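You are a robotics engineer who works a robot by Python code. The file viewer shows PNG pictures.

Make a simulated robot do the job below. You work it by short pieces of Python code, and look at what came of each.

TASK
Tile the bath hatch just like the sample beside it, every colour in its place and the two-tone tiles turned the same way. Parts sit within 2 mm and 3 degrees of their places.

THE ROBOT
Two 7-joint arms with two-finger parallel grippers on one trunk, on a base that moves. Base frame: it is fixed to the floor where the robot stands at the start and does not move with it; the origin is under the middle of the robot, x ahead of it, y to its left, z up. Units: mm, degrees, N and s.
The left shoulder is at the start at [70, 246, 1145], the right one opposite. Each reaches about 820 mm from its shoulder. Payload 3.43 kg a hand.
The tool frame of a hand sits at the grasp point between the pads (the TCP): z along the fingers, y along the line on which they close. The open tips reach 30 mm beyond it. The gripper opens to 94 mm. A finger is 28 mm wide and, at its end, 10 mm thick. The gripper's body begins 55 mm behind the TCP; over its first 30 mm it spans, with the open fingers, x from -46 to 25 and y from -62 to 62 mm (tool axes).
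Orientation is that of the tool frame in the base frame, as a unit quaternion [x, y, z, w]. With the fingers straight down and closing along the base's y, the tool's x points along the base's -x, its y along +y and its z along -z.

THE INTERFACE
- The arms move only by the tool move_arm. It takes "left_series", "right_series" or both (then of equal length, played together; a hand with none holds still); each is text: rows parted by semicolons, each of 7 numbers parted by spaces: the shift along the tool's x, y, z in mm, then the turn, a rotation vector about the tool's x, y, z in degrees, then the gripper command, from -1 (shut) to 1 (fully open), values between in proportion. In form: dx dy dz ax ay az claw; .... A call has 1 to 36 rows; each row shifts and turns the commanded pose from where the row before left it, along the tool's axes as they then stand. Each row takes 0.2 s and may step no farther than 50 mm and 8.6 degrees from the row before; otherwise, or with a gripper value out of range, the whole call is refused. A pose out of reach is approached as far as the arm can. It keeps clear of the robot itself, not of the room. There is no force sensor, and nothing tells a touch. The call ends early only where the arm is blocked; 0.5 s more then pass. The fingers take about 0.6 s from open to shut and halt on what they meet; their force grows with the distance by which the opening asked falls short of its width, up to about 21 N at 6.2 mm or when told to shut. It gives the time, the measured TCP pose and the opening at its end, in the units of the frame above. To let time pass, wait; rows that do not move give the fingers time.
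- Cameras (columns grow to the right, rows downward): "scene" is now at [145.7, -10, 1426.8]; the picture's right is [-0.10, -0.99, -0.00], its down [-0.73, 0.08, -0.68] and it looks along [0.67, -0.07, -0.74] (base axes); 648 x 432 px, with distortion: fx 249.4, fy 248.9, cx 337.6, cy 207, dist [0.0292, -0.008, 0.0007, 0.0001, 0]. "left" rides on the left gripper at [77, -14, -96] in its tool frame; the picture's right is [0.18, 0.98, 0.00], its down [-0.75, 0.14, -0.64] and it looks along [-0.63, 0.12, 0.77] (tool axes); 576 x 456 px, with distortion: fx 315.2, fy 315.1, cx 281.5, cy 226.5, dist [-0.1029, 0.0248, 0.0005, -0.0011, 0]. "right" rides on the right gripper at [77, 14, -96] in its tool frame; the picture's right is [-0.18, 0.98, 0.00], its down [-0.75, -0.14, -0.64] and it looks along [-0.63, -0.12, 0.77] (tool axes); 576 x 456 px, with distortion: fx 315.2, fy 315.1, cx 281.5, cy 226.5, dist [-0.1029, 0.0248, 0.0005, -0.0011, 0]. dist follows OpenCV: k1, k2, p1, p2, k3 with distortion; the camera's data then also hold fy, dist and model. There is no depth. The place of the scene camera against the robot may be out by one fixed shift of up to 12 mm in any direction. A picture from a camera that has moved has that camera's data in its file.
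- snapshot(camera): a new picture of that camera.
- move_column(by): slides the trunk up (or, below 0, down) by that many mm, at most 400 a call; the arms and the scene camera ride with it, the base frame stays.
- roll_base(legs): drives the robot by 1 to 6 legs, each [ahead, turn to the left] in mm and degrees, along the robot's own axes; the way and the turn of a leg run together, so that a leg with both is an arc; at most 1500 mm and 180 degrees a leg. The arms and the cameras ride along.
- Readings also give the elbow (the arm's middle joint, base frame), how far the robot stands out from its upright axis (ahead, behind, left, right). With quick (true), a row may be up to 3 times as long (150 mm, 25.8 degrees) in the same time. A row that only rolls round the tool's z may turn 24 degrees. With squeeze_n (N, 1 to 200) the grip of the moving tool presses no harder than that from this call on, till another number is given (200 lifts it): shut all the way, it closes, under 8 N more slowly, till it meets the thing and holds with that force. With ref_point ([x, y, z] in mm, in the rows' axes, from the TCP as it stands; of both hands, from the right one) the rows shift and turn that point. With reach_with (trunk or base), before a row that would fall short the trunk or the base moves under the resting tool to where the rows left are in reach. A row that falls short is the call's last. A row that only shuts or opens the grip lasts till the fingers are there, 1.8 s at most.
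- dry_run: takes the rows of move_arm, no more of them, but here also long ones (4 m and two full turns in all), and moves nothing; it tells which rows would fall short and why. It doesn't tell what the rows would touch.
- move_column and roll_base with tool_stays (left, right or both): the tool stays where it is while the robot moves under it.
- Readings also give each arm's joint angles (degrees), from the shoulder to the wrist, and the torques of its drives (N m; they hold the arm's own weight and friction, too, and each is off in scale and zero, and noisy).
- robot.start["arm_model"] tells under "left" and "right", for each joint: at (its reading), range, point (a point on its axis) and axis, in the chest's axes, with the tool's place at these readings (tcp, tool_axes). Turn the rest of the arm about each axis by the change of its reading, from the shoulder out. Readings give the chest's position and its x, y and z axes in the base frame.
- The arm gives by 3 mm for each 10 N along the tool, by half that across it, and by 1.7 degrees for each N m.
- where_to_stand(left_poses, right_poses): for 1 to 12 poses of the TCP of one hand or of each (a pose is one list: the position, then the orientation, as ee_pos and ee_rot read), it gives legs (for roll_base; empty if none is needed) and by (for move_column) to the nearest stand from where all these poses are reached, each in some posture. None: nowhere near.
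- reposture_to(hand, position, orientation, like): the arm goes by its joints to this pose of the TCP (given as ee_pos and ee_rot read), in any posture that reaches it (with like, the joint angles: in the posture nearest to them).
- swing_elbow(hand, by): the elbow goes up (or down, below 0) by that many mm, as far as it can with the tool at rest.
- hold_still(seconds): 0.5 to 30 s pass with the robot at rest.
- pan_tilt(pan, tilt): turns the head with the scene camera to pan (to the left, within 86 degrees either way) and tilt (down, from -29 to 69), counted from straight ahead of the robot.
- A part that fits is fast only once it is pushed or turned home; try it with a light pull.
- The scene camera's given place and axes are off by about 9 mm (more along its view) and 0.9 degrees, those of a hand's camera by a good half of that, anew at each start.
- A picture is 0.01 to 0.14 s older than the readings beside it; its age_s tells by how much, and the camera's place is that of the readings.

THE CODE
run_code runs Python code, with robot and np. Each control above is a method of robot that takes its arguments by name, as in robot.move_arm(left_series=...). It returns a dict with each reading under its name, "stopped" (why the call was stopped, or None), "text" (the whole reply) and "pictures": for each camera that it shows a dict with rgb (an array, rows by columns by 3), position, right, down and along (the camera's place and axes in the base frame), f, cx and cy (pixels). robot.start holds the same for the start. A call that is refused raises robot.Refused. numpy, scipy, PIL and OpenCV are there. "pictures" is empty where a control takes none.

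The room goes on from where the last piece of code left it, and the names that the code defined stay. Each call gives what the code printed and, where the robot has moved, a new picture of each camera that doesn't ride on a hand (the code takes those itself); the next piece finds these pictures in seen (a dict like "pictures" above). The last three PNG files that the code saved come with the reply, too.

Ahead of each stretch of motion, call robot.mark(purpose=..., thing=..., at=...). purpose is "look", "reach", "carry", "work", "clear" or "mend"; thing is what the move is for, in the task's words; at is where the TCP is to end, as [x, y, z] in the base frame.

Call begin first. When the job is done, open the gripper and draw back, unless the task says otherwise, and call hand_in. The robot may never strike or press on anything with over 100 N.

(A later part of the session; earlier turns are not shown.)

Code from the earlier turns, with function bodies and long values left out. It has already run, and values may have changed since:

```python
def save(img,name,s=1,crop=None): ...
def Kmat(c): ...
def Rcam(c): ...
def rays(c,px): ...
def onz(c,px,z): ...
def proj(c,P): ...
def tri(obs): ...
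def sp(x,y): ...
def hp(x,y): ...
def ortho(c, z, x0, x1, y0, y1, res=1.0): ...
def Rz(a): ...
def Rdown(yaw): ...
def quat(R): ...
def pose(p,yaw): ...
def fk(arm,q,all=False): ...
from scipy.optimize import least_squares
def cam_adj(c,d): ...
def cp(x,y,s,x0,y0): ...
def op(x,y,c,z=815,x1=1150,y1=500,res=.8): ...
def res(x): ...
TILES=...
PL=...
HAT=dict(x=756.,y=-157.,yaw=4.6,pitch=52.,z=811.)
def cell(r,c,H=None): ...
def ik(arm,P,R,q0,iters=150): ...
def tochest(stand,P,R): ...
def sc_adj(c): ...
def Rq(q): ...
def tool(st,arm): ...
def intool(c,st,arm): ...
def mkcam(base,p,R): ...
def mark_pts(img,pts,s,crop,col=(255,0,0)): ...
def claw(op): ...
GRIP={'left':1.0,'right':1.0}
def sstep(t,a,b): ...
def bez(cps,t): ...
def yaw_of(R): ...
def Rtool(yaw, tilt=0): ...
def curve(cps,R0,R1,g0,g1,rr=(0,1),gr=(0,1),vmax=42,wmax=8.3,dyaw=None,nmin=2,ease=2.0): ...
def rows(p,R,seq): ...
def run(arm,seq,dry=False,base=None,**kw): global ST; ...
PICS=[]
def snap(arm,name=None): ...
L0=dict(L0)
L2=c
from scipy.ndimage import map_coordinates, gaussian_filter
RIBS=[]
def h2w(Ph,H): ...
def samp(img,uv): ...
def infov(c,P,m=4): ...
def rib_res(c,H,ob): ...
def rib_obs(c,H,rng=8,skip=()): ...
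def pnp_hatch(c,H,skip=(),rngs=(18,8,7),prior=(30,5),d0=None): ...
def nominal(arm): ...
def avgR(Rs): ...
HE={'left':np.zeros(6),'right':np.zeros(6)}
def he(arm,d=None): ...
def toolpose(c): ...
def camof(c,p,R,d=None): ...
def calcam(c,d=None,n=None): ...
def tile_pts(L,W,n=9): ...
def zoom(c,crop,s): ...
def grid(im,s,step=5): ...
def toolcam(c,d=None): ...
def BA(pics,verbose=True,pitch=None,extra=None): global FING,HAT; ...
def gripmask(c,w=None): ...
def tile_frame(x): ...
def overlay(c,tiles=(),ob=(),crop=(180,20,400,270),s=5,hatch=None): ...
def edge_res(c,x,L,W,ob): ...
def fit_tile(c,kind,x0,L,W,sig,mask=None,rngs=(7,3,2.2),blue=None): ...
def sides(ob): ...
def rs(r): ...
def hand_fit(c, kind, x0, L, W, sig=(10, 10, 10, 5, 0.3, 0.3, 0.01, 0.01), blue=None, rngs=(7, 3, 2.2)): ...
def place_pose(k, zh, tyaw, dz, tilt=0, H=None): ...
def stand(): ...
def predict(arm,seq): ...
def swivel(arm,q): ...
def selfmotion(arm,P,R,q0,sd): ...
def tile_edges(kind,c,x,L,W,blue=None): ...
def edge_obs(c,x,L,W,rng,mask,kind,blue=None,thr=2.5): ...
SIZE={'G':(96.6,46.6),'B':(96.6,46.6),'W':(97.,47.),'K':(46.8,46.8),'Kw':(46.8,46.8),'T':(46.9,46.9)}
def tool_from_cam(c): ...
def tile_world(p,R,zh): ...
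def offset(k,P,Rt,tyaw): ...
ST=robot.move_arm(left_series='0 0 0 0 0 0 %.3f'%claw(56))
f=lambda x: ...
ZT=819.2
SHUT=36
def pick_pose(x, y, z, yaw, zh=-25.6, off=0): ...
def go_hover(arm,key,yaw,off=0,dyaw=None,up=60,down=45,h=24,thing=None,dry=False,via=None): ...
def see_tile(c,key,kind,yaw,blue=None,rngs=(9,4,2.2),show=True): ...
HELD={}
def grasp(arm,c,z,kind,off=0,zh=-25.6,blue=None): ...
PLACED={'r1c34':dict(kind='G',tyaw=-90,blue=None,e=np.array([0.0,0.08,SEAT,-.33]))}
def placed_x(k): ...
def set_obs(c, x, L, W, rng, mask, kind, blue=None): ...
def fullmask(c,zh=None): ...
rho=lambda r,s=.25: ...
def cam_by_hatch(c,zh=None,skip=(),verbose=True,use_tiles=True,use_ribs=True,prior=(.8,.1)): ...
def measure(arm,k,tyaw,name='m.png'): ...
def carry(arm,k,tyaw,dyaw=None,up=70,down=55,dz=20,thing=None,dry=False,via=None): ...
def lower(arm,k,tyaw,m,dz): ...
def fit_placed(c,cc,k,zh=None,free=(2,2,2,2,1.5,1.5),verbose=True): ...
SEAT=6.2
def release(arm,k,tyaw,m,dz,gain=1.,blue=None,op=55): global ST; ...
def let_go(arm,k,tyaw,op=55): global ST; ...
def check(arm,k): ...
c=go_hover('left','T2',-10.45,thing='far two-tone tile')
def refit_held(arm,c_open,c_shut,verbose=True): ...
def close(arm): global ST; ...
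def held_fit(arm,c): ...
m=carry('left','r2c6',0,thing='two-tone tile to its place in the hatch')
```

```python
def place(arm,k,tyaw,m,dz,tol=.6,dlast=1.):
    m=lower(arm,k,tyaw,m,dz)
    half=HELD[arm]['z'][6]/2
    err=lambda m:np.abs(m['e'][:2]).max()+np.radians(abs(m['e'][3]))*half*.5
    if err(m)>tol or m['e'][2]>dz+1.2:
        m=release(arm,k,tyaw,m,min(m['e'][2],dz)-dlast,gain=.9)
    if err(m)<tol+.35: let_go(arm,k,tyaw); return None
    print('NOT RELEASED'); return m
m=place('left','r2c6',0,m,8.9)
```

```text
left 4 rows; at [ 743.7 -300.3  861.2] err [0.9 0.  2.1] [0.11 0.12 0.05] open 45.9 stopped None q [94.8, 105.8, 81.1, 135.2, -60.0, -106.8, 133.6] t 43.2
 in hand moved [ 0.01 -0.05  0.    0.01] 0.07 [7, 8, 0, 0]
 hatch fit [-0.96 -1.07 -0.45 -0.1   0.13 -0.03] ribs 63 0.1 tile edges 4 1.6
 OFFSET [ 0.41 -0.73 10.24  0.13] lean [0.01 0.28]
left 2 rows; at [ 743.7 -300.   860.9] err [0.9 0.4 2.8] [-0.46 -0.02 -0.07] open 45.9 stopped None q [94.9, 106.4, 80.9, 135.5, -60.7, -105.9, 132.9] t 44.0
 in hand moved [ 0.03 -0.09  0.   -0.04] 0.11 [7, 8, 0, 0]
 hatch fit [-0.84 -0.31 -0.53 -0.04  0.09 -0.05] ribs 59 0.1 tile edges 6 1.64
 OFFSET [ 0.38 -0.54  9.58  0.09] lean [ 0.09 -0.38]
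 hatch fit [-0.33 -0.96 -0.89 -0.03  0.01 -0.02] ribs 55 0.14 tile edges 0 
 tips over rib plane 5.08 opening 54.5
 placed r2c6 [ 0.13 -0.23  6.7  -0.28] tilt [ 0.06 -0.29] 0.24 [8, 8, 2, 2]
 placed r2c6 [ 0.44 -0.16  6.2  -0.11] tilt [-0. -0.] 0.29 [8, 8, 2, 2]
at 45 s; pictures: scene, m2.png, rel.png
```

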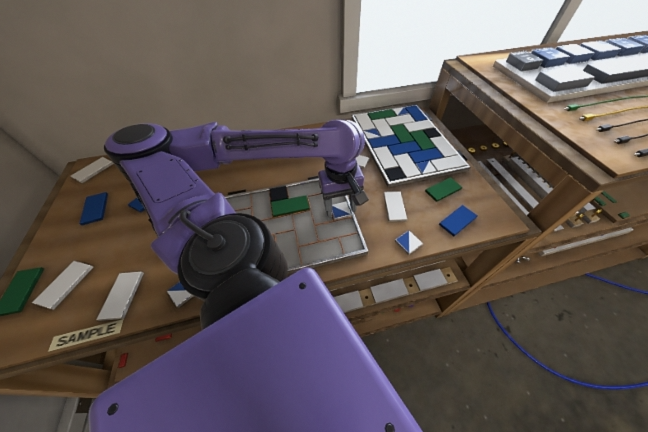

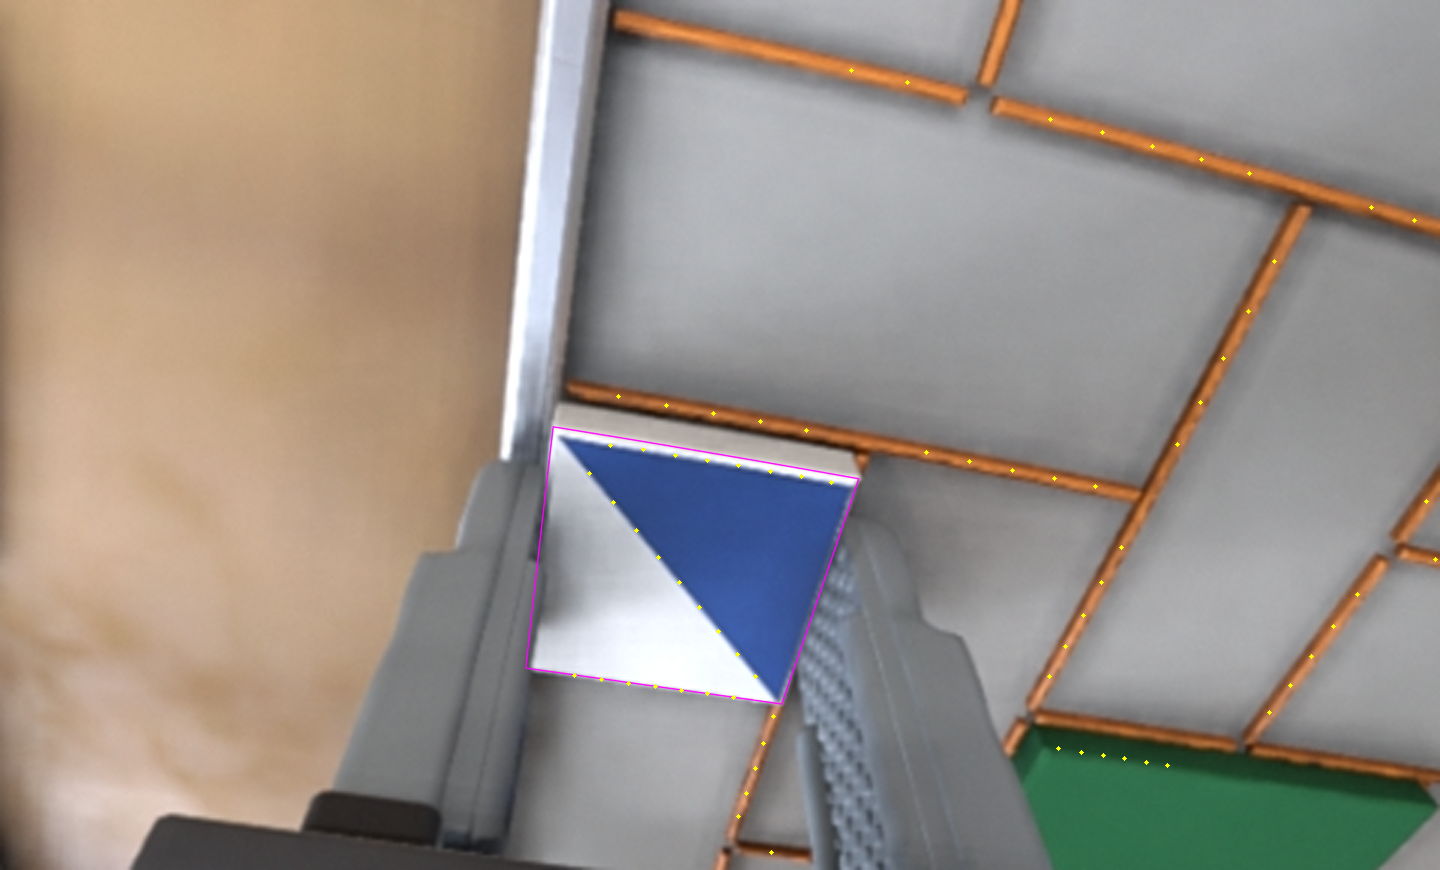

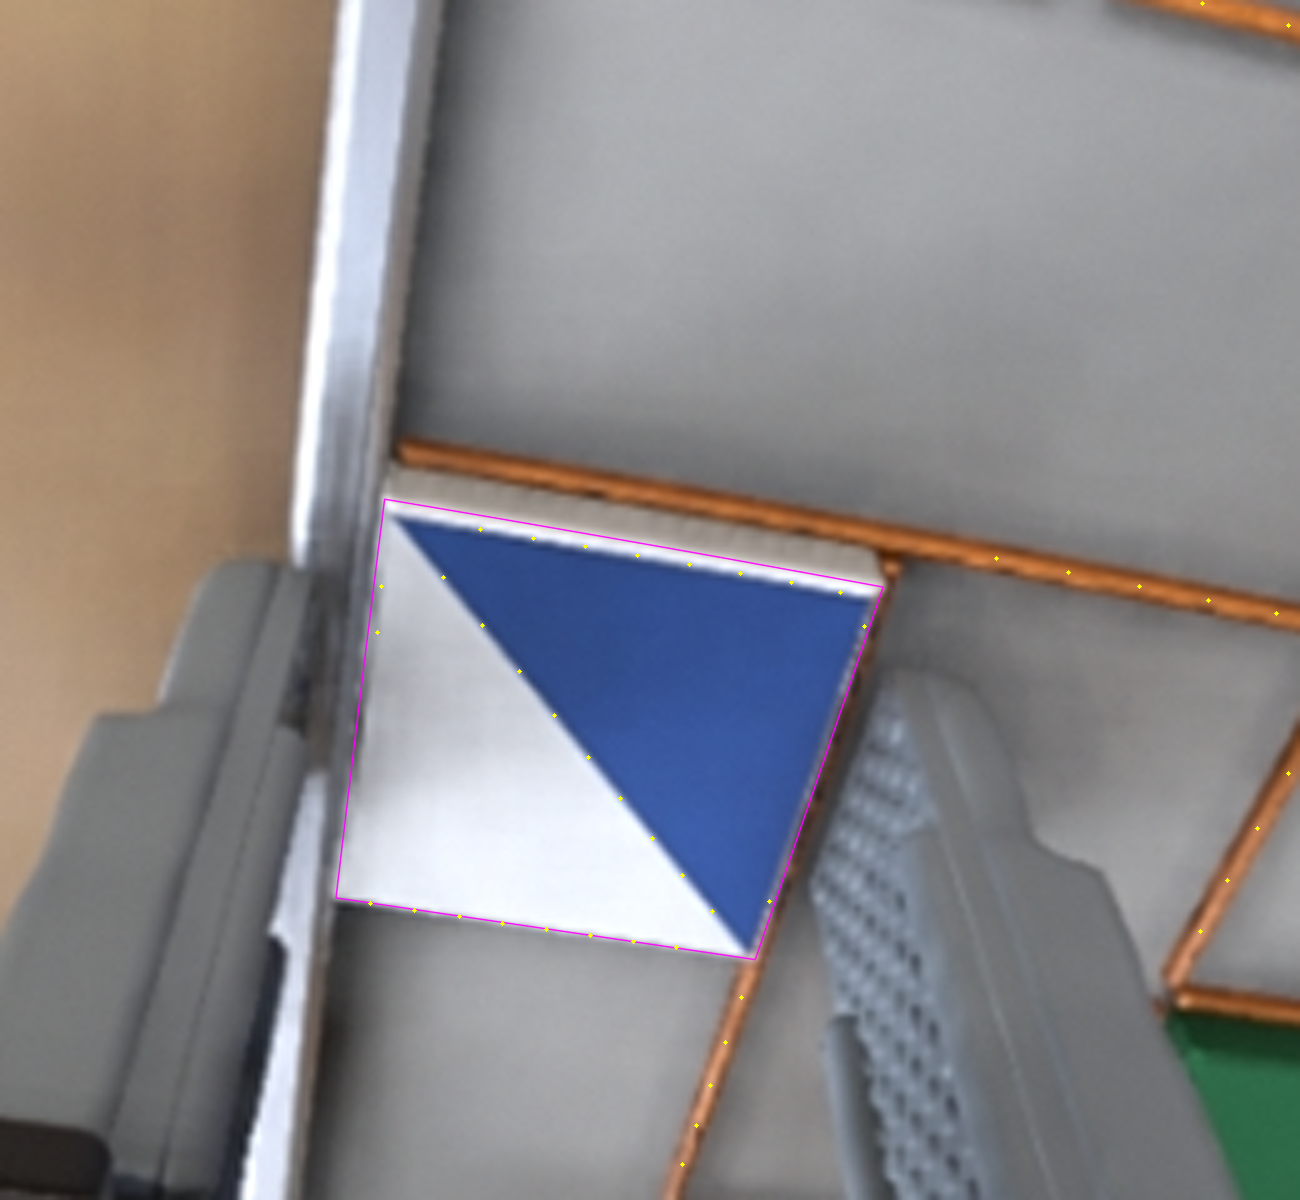

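```python
def hatchpics(arm=None): return [L0,L2]+[c for c in PICS if len(c.get('ob',()))>25 and c is not L2 and (arm is None or c['arm']==arm)]
HE_old={k:v.copy() for k,v in HE.items()}; HAT_old=dict(HAT)
BA(hatchpics())
cg=[c for c in PICS if c['name']=='shut'][0]; cd=[c for c in PICS if c['name']=='down'][0]
save(np.hstack([zoom(cg,(212,143,252,233),12),zoom(cg,(315,155,365,245),12)]),'a.png')
save(np.hstack([zoom(cd,(197,143,237,233),12),zoom(cd,(330,155,380,245),12)]),'b.png')
```

```text
{'x': 732.77, 'y': -150.36, 'z': 825.15, 'yaw': 4.05, 'pitch': 49.92} [0.29 0.21 0.47 0.06 0.07]
HE [ 8.16 -3.45 -7.35 -0.05 -0.21  0.01 -0.   -0.   -0.    0.   -0.   -0.   13.7   0.8 ] +- [0.3  0.15 0.47 0.03 0.05 0.05 6.   6.   6.   0.35 0.35 0.35 0.08 0.15]
None [ 0.49 -0.35 -0.03  0.02  0.02  0.04]
overhatch [-0.68  0.26  0.07 -0.16 -0.    0.01]
hover r1c34 [-0.1  -0.38  0.48  0.03  0.1  -0.06]
low r1c34 [ 0.44 -0.03  0.67 -0.01  0.06 -0.07]
set r1c34 [ 0.71  0.48 -0.08  0.05  0.02 -0.06]
released r1c34 [-0.13  0.16 -0.01 -0.02 -0.01 -0.07]
over r0c3 [ 0.25 -0.6   0.05  0.01 -0.03  0.08]
over r0c3 [ 0.43  1.37  0.21  0.08  0.06 -0.03]
over r0c3 [-0.04 -0.35  0.09  0.06  0.04  0.07]
released r0c3 [-0.13 -0.34 -0.23  0.06  0.04  0.07]
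over r2c6 [-0.31 -0.03 -0.02 -0.07 -0.01 -0.01]
over r2c6 [-0.49 -0.21 -0.21  0.1  -0.05  0.09]
over r2c6 [-0.48  0.44 -0.3   0.02 -0.03  0.07]
released r2c6 [ 0.04 -0.4  -0.69 -0.03 -0.03 -0.02]
at 45 s; pictures: a.png, b.png
```

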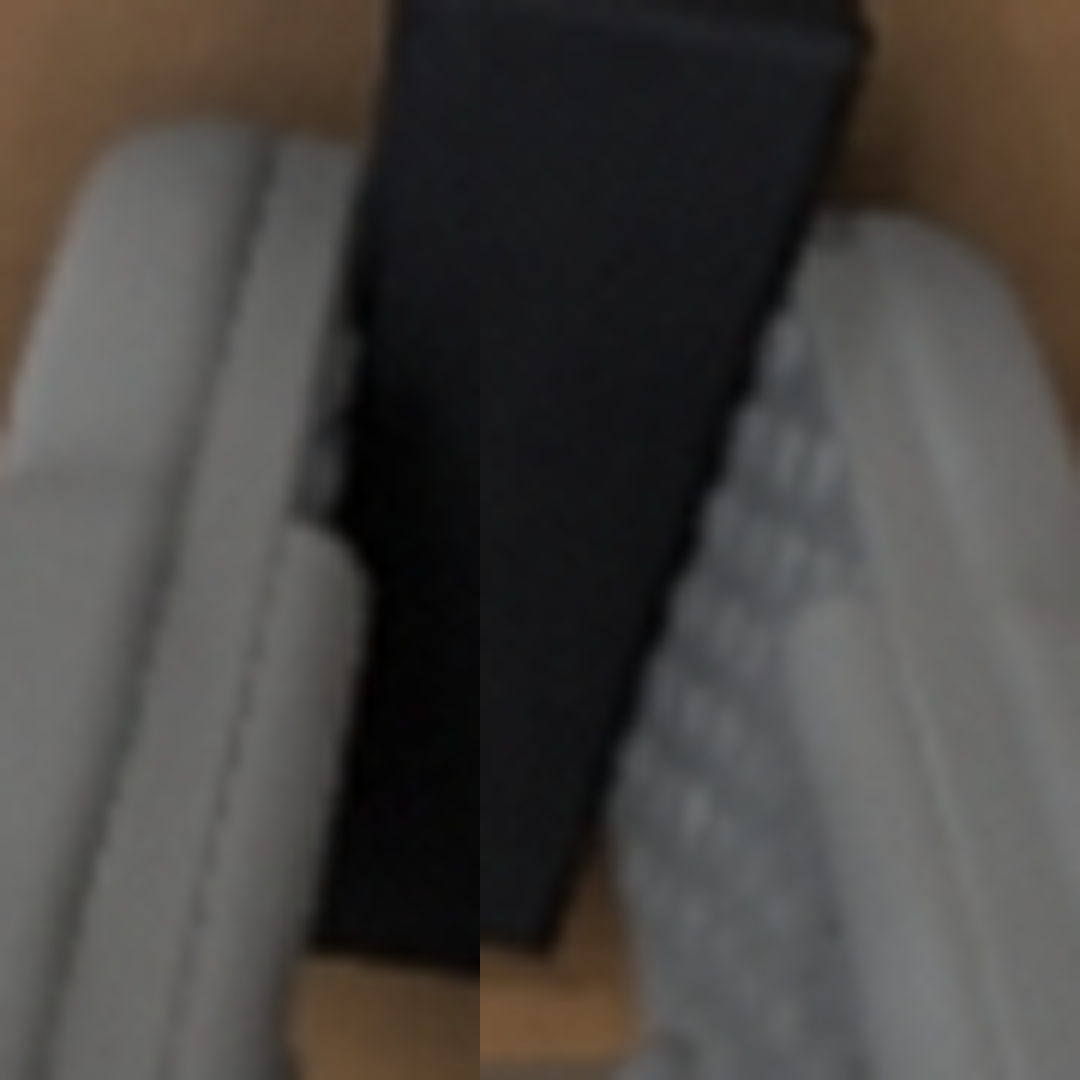

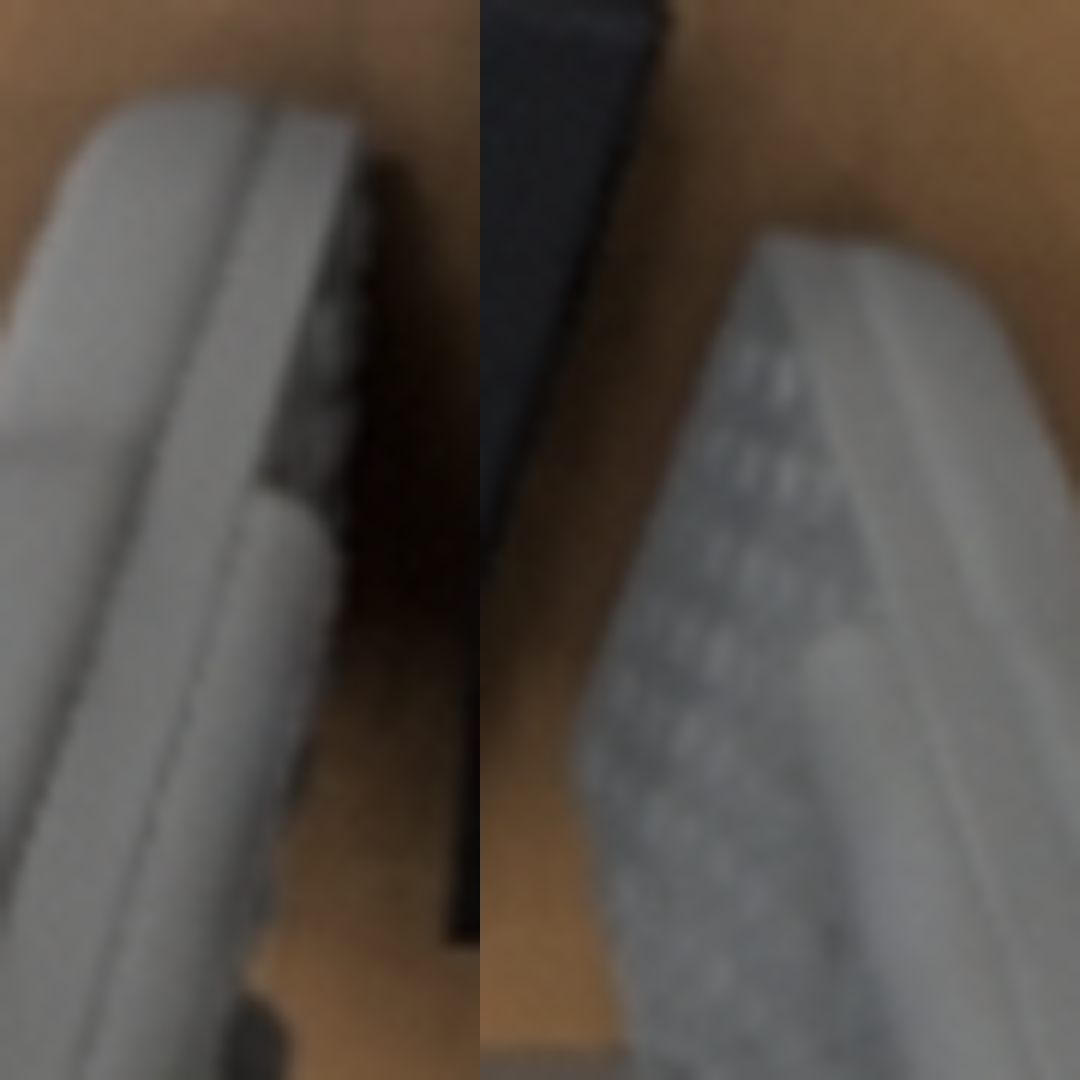

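```python
ZT=819.5; SIZE['W']=(96.7,46.7); SIZE['B']=(96.5,46.5); SIZE['G']=(96.5,46.55)
c=go_hover('left','W7',52.6,thing='white tile beside the sample')
if c:
    z,ob,r_=see_tile(c,'W7','W',52.6)
    cc=calcam(c); zz,ob,r_=fit_tile(cc,'W',z[:6],96.7,46.7,[9,9,.01,5,.01,.01,2,2],gripmask(c),(2.2,)); print(zz.round(2),rs(r_))
```

```text
left 10 rows; at [ 949.4 -381.7  864.5] err [ 0.1 -0.8 -4.6] [ 0.26 -0.    0.12] open 63.6 stopped None q [93.3, 80.5, 83.3, 81.9, -55.9, -105.1, 153.4] t 47.2
 elbow [793.4, -86.1, 1075.2]
 tile [ 948.73 -380.15  819.57   54.77   -0.     -0.     96.74   46.64] 0.22 [9, 9, 19, 19] z by size 819.59
[ 948.78 -380.09  819.57   54.77   -0.     -0.     96.96   46.51] 0.12
at 47 s; pictures: scene, hover.png
```

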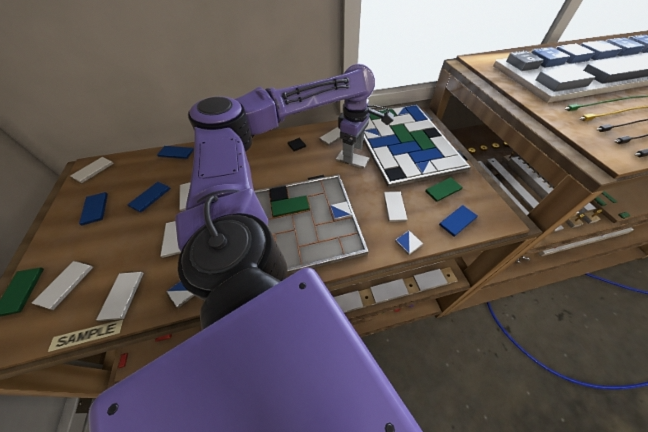

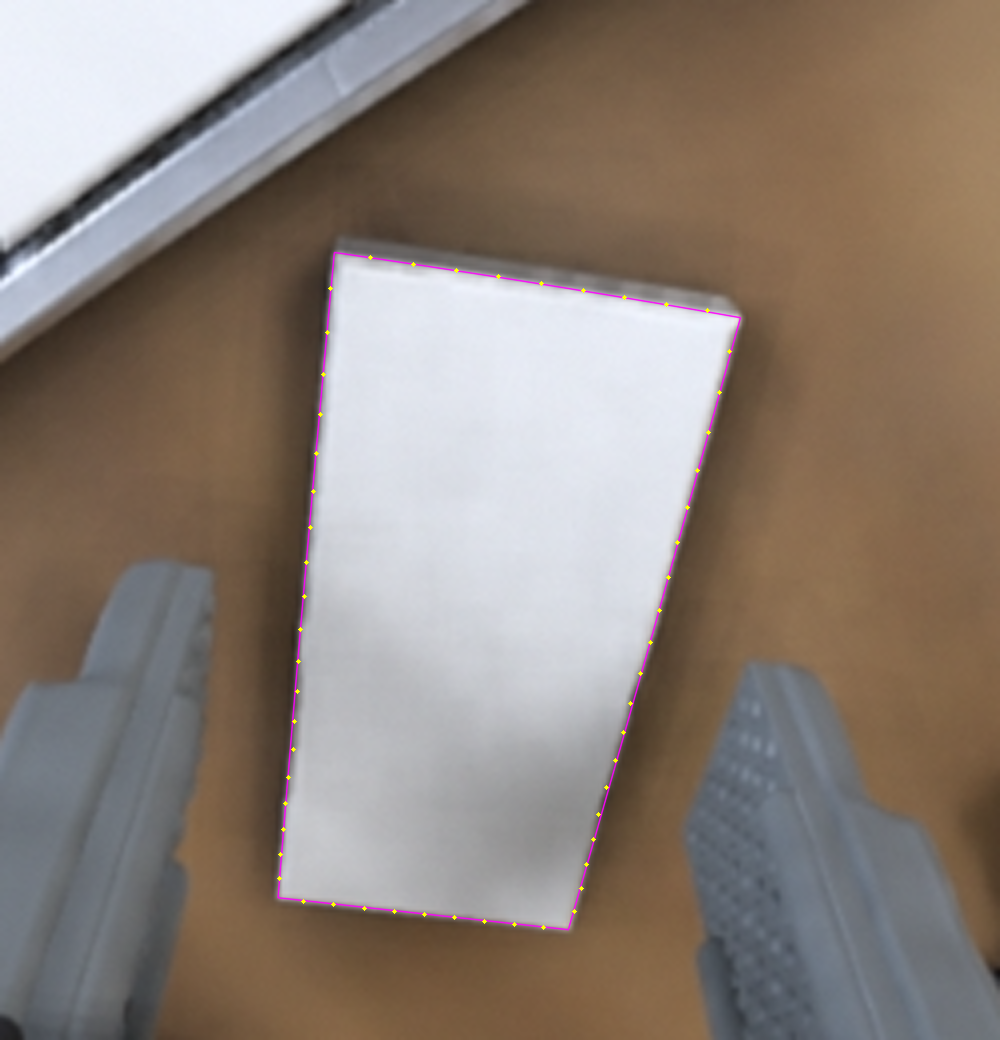

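```python
SIZE['W']=(96.85,46.55)
ok=grasp('left',c,z,'W',zh=-26.8); print(ok)
if ok: m=carry('left','c6r01',0,thing='white tile to its place in the hatch')
```

```text
left 3 rows; at [ 947.5 -379.8  845.8] err [-1.2  0.3 -0.6] [-0.05  0.1  -0.25] open 59.9 stopped None q [91.9, 80.8, 81.9, 82.3, -57.5, -101.0, 153.4] t 48.4
 open [ -0.19  -0.58 -26.54   0.15  -0.29  -0.1   96.85  46.55] 0.22 [9, 9, 19, 19]
 depth by size -26.26 by bench -26.45 -> held [ -0.02   0.09 -26.35   0.29  -0.     0.    97.16  46.68] 0.09 [8, 9, 9, 6]
 opening 45.8
True
left 10 rows; at [ 818.1 -294.   872.3] err [0.  0.5 0.8] [-0.22 -0.24 -0.09] open 45.8 stopped None q [99.8, 106.2, 79.1, 122.9, -57.9, -109.7, 122.1] t 51.5
 elbow [745.9, 35.7, 1058.3]
 in hand moved [ 0.34 -0.1  -0.01  0.12] 0.29 [8, 9, 9, 6]
 hatch fit [ 0.18  0.84 -0.77  0.06  0.06 -0.02] ribs 10 0.15 tile edges 58 1.41
 OFFSET [ 0.58  0.7  20.24 -0.02] lean [ 0.13 -0.1 ]
at 51 s; pictures: scene, grip.png, m.png
```

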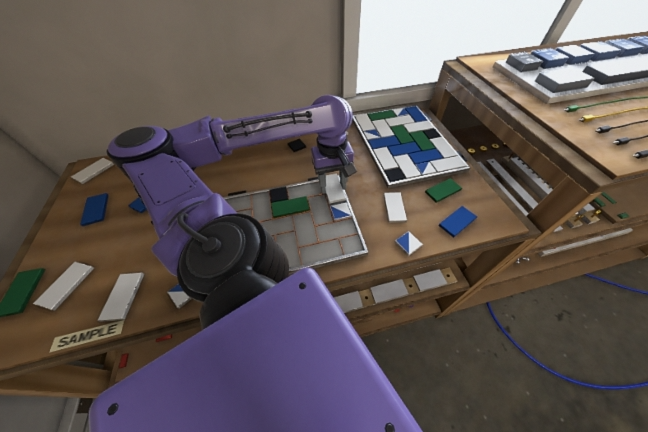

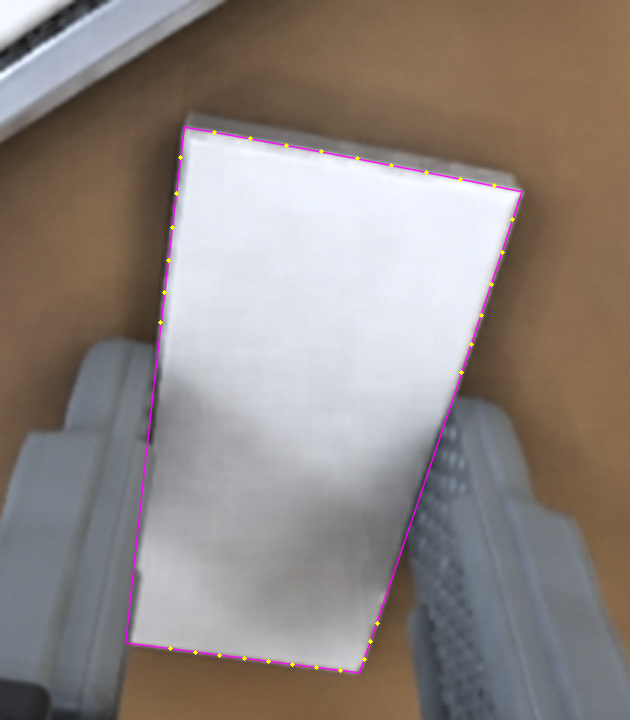

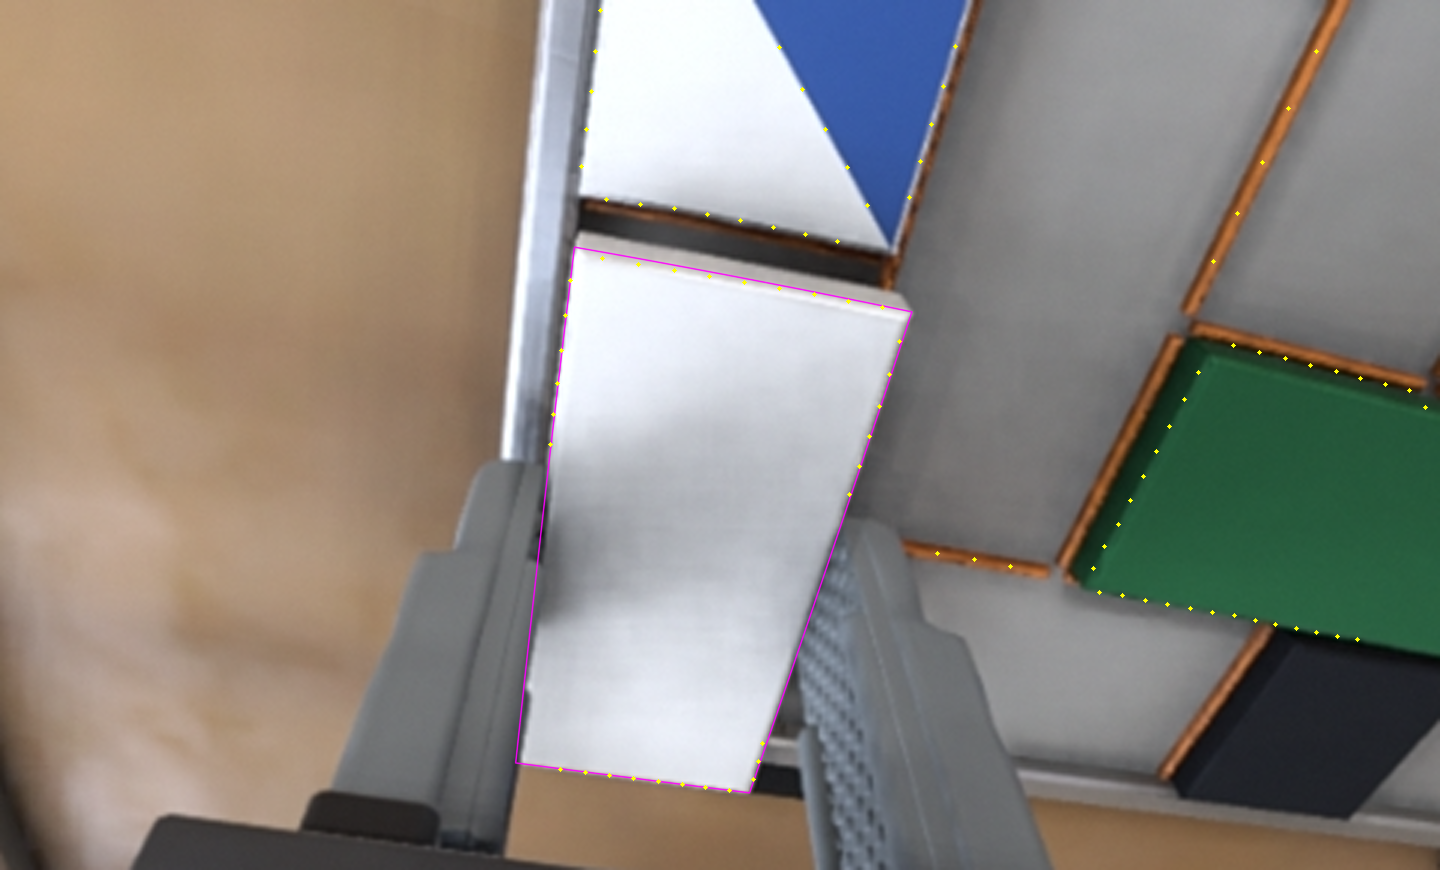

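```python
def prof(c,P):
    imf=c.setdefault('imf',[c['rgb'][...,i].astype(float) for i in range(3)])
    uv=proj(c,P.reshape(-1,3)).reshape(P.shape[0],-1,2)
    return np.stack([map_coordinates(im,[uv[...,1],uv[...,0]],order=1,mode='nearest').mean(0) for im in imf],-1),uv[len(uv)//2]
def blocked(cc,Ph,occ):
    # is the sight line from hatch-frame point Ph to the camera cut by a set tile?
    cam=Rz(-HAT['yaw'])@(cc['position']-[HAT['x'],HAT['y'],HAT['z']]); pt=HAT['pitch']
    for zz in (1,3,5,SEAT+.3):
        if zz<Ph[2]: continue
        q=Ph+(cam-Ph)*(zz-Ph[2])/(cam[2]-Ph[2])
        for k in occ:
            r_,c_,kind,_=PL[k]; hx=48.5 if kind=='V' else 23.5; hy=48.5 if kind=='H' else 23.5
            if abs(q[0]-(2-r_)*pt)<hx and abs(q[1]-(3-c_)*pt)<hy: return True
    return False
def rib_obs2(c,rng,occ,mask):
    out=[]; H=HAT; offs=np.arange(-rng,rng+.01,.2)
    for a,b,k1,k2 in RIBS:
        if k1 in occ and k2 in occ: continue
        d=b-a; n=np.array([-d[1],d[0]]); side=(k1 in occ) or (k2 in occ)
        for t in (.15,.29,.43,.57,.71,.85):
            p=a+t*d; ph=p*H['pitch']
            P=np.array([h2w(ph+d*e+offs[:,None]*n,H) for e in (-2,-1,0,1,2)])
            if not infov(c,P[2,[0,-1]],2).all(): continue
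            if any(blocked(c,np.r_[ph+n*e,-.5],occ) for e in (-1.1,1.1)): continue
            v,uv=prof(c,P); iu=uv.round().astype(int)
            if mask[iu[:,1],iu[:,0]].any(): continue
            o=np.clip(v[:,0]-v[:,2]-6,0,None); i=o.argmax()
            if o[i]<35 or max(o[0],o[-1])>.25*o[i] or abs(offs[i])>rng-1.8: continue
            w=np.clip(o-.3*o.max(),0,None); m_=(w*offs).sum()/w.sum()
            out.append((p,n,proj(c,h2w(ph+m_*n,H))[0],side))
    return out
RIM=[6.8,2.7]
def rim_obs(c,rng,occ,mask):
    out=[]; H=HAT; offs=np.arange(-rng,rng+.01,.1); cam=Rz(-H['yaw'])@(c['position']-[H['x'],H['y'],H['z']]); pt=H['pitch']
    for n,half,ln in (((1,0),2.5,3.5),((-1,0),2.5,3.5),((0,1),3.5,2.5),((0,-1),3.5,2.5)):
        n=np.array(n+(0,),float); d=np.cross([0,0,1],n)
        if cam@n>half*pt+RIM[0]: continue
        for t in np.arange(-ln*pt+3,ln*pt,8):
            a=n*(half*pt+RIM[0])+d*t+[0,0,RIM[1]]
            if np.hypot(*(cam-a)[:2])>1.3*cam[2]: continue
            if n[0]==1 and 85<abs(t)<146: continue
            P=np.array([h2w(a+d*e+offs[:,None]*n,H) for e in (-2,-1,0,1,2)])
            if not infov(c,P[2,[0,-1]],2).all() or blocked(c,a-n*1.5,occ): continue
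            v,uv=prof(c,P); iu=uv.round().astype(int)
            if mask[iu[:,1],iu[:,0]].any(): continue
            pxs=np.linalg.norm(uv[-1]-uv[0])/(2*rng); k=max(1,int(round(1/(pxs*.1))))
            if v[-1,0]-v[-1,2]<12: continue
            g=-np.gradient(gaussian_filter(v[:,2],.5*k,mode='nearest'))*k
            pk=[i for i in range(2,len(g)-2) if g[i]>=g[i-1] and g[i]>g[i+1] and g[i]>max(8,.5*g.max())]
            if not pk: continue
            i=pk[-1]; lo=i; hi=i
            while lo>0 and g[lo-1]>.6*g[i] and g[lo-1]<=g[lo]: lo-=1
            while hi<len(g)-1 and g[hi+1]>.6*g[i] and g[hi+1]<=g[hi]: hi+=1
            w=g[lo:hi+1]-.6*g[i]; m_=(w*offs[lo:hi+1]).sum()/w.sum()
            out.append((a,n,proj(c,h2w(a+m_*n,H))[0],m_,(a-cam)@n/cam[2]))
    return out
def rim_res(c,ob):
    a=np.array([o[0] for o in ob]); n=np.array([o[1] for o in ob]); uv=np.array([o[2] for o in ob])
    A=proj(c,h2w(a,HAT)); B=proj(c,h2w(a+np.cross([0,0,1],n),HAT)); t=B-A; t/=np.linalg.norm(t,axis=1,keepdims=True)
    return (uv-A)[:,0]*t[:,1]-(uv-A)[:,1]*t[:,0]
order=['r1c34','r0c3','r2c6']
for c_ in hatchpics():
    cc=calcam(c_,None,c_['n']); cc['arm']='left'; nm=c_.get('name') or ''
    occ=[] if nm in('','overhatch') else order[:order.index(nm.split()[-1])+1]
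    mk=fullmask(c_,np.array([0,0,-25,0,0,0,97 if 'r1c34' in nm else 47,47.]) if occ else None)
    ro=rim_obs(cc,3,occ,mk); s=nm+' rim:'
    for n in ((1,0),(-1,0),(0,1),(0,-1)):
        v=[(o[3],o[4]) for o in ro if tuple(o[1][:2])==n]
        if len(v)>2: s+=' %s off %.2f sd %.2f tan %.2f n%d;'%(n,np.median([a for a,b in v]),np.std([a for a,b in v]),v[0][1],len(v))
    ob=rib_obs2(cc,4,occ,mk); r_=rib_res(cc,HAT,ob); sd=np.array([o[3] for o in ob])
    print(s,'| ribs free',(~sd).sum(),rs(r_[~sd]),'beside tile',sd.sum(),rs(r_[sd]) if sd.any() else '')
```

```text
rim: (1, 0) off 0.55 sd 0.77 tan 0.97 n8; | ribs free 132 0.07 beside tile 0 
overhatch rim: (1, 0) off 0.34 sd 0.14 tan 0.78 n21; (0, -1) off 0.22 sd 0.24 tan 0.39 n20; | ribs free 166 0.07 beside tile 0 
hover r1c34 rim: (1, 0) off 0.27 sd 0.18 tan 0.65 n15; | ribs free 68 0.12 beside tile 0 
low r1c34 rim: (1, 0) off 0.44 sd 0.17 tan 0.72 n16; | ribs free 61 0.14 beside tile 0 
set r1c34 rim: (1, 0) off 0.30 sd 0.14 tan 0.72 n16; | ribs free 59 0.12 beside tile 0 
released r1c34 rim: (1, 0) off 0.45 sd 0.15 tan 0.73 n15; | ribs free 53 0.16 beside tile 0 
over r0c3 rim: (1, 0) off 0.05 sd 0.22 tan 0.77 n5; | ribs free 53 0.04 beside tile 3 0.69
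over r0c3 rim: (1, 0) off 0.04 sd 0.12 tan 0.84 n4; | ribs free 49 0.09 beside tile 4 0.81
over r0c3 rim: (1, 0) off 0.06 sd 0.13 tan 0.84 n4; | ribs free 48 0.07 beside tile 4 0.93
released r0c3 rim: (1, 0) off 0.21 sd 0.13 tan 0.84 n4; | ribs free 47 0.06 beside tile 4 0.86
over r2c6 rim: (0, -1) off 0.06 sd 0.06 tan 0.11 n8; | ribs free 71 0.1 beside tile 17 0.11
over r2c6 rim: (0, -1) off 0.13 sd 0.03 tan 0.09 n8; | ribs free 61 0.08 beside tile 12 0.12
over r2c6 rim: (0, -1) off 0.14 sd 0.04 tan 0.11 n8; | ribs free 58 0.11 beside tile 12 0.09
released r2c6 rim: (0, -1) off -0.01 sd 0.03 tan 0.10 n8; | ribs free 58 0.13 beside tile 11 0.18
at 51 s; pictures: none, as the robot has not moved
```

```python
RIM=[6.85,3.0]
def cam_by_hatch(c,zh=None,skip=(),verbose=True,use_tiles=True,use_ribs=True,prior=(.7,.08),detail=False):
    c0=calcam(c); c0['arm']=c['arm']; mask=fullmask(c,zh); d=np.zeros(6); occ=set(PLACED)|set(skip)
    c0['imf']=[c['rgb'][...,i].astype(float) for i in range(3)]
    for rng,rt in ((6,3),(4,1.8)):
        cc=cam_adj(c0,d)
        ob=rib_obs2(cc,rng,occ,mask) if use_ribs else []; wr=np.array([.3 if o[3] else .6 for o in ob])
        ro=rim_obs(cc,rt+.5,occ,mask); tob=[]
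        for k,t in PLACED.items():
            if k in skip or not use_tiles: continue
            x=placed_x(k); L,W=SIZE[t['kind']]
            if np.hypot(*(x[:2]-cc['position'][:2]))>260: continue
            p,R=tile_frame(x); cam=R.T@(cc['position']-p)
            o=[b for b in set_obs(cc,x,L,W,rt,mask,t['kind'],t['blue']) if b[3][2]>0 or (cam-b[0]*[L/2,W/2,1])@b[1]/cam[2]<.06]
            if len(o)>2: tob.append((x,L,W,o,k))
        def parts(d):
            cc=cam_adj(c0,d); z=np.zeros(0)
            return (rib_res(cc,HAT,ob) if ob else z),(rim_res(cc,ro) if ro else z),(np.concatenate([edge_res(cc,*t[:4]) for t in tob]) if tob else z)
        def f(d):
            a,r_,b=parts(d); return np.r_[rho(a)*wr,rho(r_,.3)*.45,rho(b,.5)*.35,d[:3]/prior[0],d[3:]/prior[1]]
        s_=least_squares(f,d); d=s_.x
    a,r_,b=parts(d); c['ob']=[o for o in ob if not o[3]]; c['tob']=[o for t in tob for o in t[3]]+ro+[o for o in ob if o[3]]
    fm=lambda v:'%d/%.2f'%(len(v),rs(v)) if len(v) else '0'
    if verbose: print(' hatch fit',d.round(2),'ribs',fm(a),'rim',fm(r_),'tiles',fm(b))
    cc=cam_adj(c0,d)
    if detail:
        for t in tob:
            rr=edge_res(cc,*t[:4]); ns=sorted({tuple(np.round(o[1][:2],1)) for o in t[3]})
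            print('   ',t[4],[([float(u) for u in n],round(float(np.median([v for v,o in zip(rr,t[3]) if tuple(np.round(o[1][:2],1))==n])),2)) for n in ns])
    return cc
def remeasure(arm,k,tyaw,c,name='m.png',**kw):
    z,ob,r_,ch=held_fit(arm,c); z=z.copy(); z[4:6]=0
    cc=cam_by_hatch(c,z,**kw); p,R=tool_from_cam(cc); e=offset(k,*tile_world(p,R,z),tyaw)
    print(' OFFSET',e,'lean',np.degrees(R[:2,2]).round(2),'tips',round(p[2]-30-HAT['z'],2))
    save(overlay(ch,[z],ob+c['ob']+c['tob'],(60,0,540,290),2.5),name)
    return dict(c=c,z=z,p=p,R=R,e=e,res=rs(r_),n=sides(ob))
def measure(arm,k,tyaw,name='m.png'): return remeasure(arm,k,tyaw,snap(arm,'over '+k),name)
remeasure('left','c6r01',0,m['c'],use_tiles=False)
m=remeasure('left','c6r01',0,m['c'],detail=True)
```

```text
in hand moved [ 0.34 -0.1  -0.01  0.12] 0.29 [8, 9, 9, 6]
 hatch fit [-0.2   0.75 -0.52  0.01  0.03 -0.01] ribs 33/0.14 rim 10/0.13 tiles 0
 OFFSET [ 0.31  0.55 20.56 -0.06] lean [ 0.18 -0.11] tips 16.91
 in hand moved [ 0.34 -0.1  -0.01  0.12] 0.29 [8, 9, 9, 6]
 hatch fit [-0.02  0.76 -0.54  0.03  0.06 -0.05] ribs 33/0.10 rim 10/0.12 tiles 36/1.25
    r1c34 [([0.0, 1.0], -0.87)]
    r2c6 [([0.0, -1.0], -0.64), ([0.0, 1.0], -0.74), ([0.7, -0.7], 0.77), ([1.0, 0.0], 2.24)]
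 OFFSET [ 0.44  0.61 20.51 -0.01] lean [ 0.16 -0.11] tips 16.87
at 51 s; pictures: m.png
```

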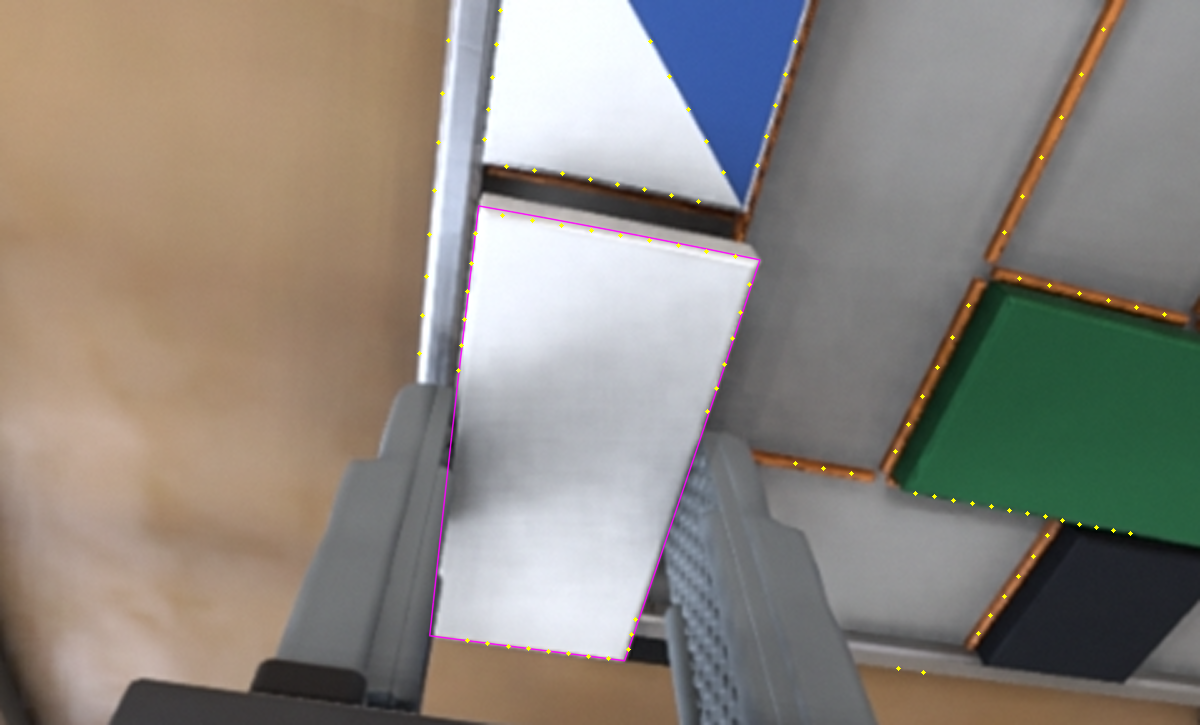

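```python
VIEWS=[]
def keepview(c,cc,zh,placed):
    for v in VIEWS:
        if v['c'] is c: VIEWS.remove(v) if False else None
    VIEWS[:]=[v for v in VIEWS if v['c'] is not c]+[dict(c=c,cc=cc,mask=fullmask(c,zh),placed=set(placed))]
def refine(k,verbose=True,fixz=False,update=True,last=8):
    t=PLACED[k]; L,W=SIZE[t['kind']]; x=placed_x(k); x0=x.copy(); x0[:2]=cell(*PL[k][:2]); x0[2]=HAT['z']+SEAT; x0[3]=HAT['yaw']+t['tyaw']
    vs=[v for v in VIEWS if k in v['placed'] and np.hypot(*(x[:2]-v['cc']['position'][:2]))<200][-last:]
    for rng in (2.5,1.8):
        obs_=[]
        for v in vs:
            p,R=tile_frame(x); cam=R.T@(v['cc']['position']-p)
            o=[b for b in set_obs(v['cc'],x,L,W,rng,v['mask'],t['kind'],t['blue']) if b[3][2]>0 or (cam-b[0]*[L/2,W/2,1])@b[1]/cam[2]<.06]
            if len(o)>3: obs_.append((v['cc'],o))
        if not obs_: return
        f=lambda x:np.concatenate([edge_res(cc,x,L,W,o) for cc,o in obs_])
        x=least_squares(lambda x:np.r_[rho(f(x),.4)*.4,(x-x0)/[.5,.5,.01 if fixz else 2,.4,.01,.01]],x).x
    e=offset(k,*tile_frame(x),t['tyaw'])
    if verbose: print(' refined',k,e,'views',len(obs_),'res',rs(f(x)))
    if update and fixz: t['e']=np.r_[e[:2],SEAT,e[3]]
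    return e
full=dict(PLACED)
for c_ in [p for p in PICS if p['name'] in('released r1c34','over r0c3','released r0c3','over r2c6','released r2c6','over c6r01')]:
    kk=c_['name'].split()[-1]; od=order+['c6r01']; n=od.index(kk)+(c_['name'][0]=='r')
    PLACED={k:full[k] for k in od[:n]}
    zh_=None if c_['name'][0]=='r' else np.array([0,0,-25.5,0,0,0,97 if PL[kk][2]!='S' else 47,47.])
    keepview(c_,cam_by_hatch(c_,zh_,use_tiles=False,verbose=False),zh_,PLACED)
PLACED=full
for k in PLACED: refine(k)
```

```text
refined r1c34 [ 0.38  0.18  6.22 -0.3 ] views 4 res 0.19
 refined r0c3 [-0.02 -0.14  6.45  0.03] views 1 res 0.11
 refined r2c6 [-0.3  -0.3   7.38 -0.12] views 2 res 0.45
at 51 s; pictures: none, as the robot has not moved
```

```python
SEAT=6.8
def freefit(k,views,sig=(1,1,2,1,5,5),vis=False):
    t=PLACED[k]; L,W=SIZE[t['kind']]; x=placed_x(k); x0=x.copy()
    for rng in (2.5,1.8):
        obs_=[]
        for v in views:
            p,R=tile_frame(x); cam=R.T@(v['cc']['position']-p)
            o=[b for b in set_obs(v['cc'],x,L,W,rng,v['mask'],t['kind'],t['blue']) if vis or b[3][2]>0 or (cam-b[0]*[L/2,W/2,1])@b[1]/cam[2]<.06]
            if len(o)>3: obs_.append((v['cc'],o))
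        f=lambda x:np.concatenate([edge_res(cc,x,L,W,o) for cc,o in obs_])
        s_=least_squares(lambda x:np.r_[rho(f(x),.4)*.4,(x-x0)/sig],x); x=s_.x
    print(k,offset(k,*tile_frame(x),t['tyaw']),'tilt',x[4:6].round(2),'+-',np.sqrt(np.diag(np.linalg.inv(s_.jac.T@s_.jac))).round(2),rs(f(x)))
    return x
vs=[v for v in VIEWS if 'r2c6' in v['placed']]
x=freefit('r2c6',vs)
save(zoom(m['c'],(235,0,400,115),10),'a.png'); save(zoom(vs[0]['c'],(225,115,365,245),10),'b.png')
```

```text
r2c6 [-0.46 -0.35  7.65 -0.13] tilt [0.82 0.08] +- [0.21 0.16 0.41 0.46 0.56 1.37] 0.24
at 51 s; pictures: a.png, b.png
```

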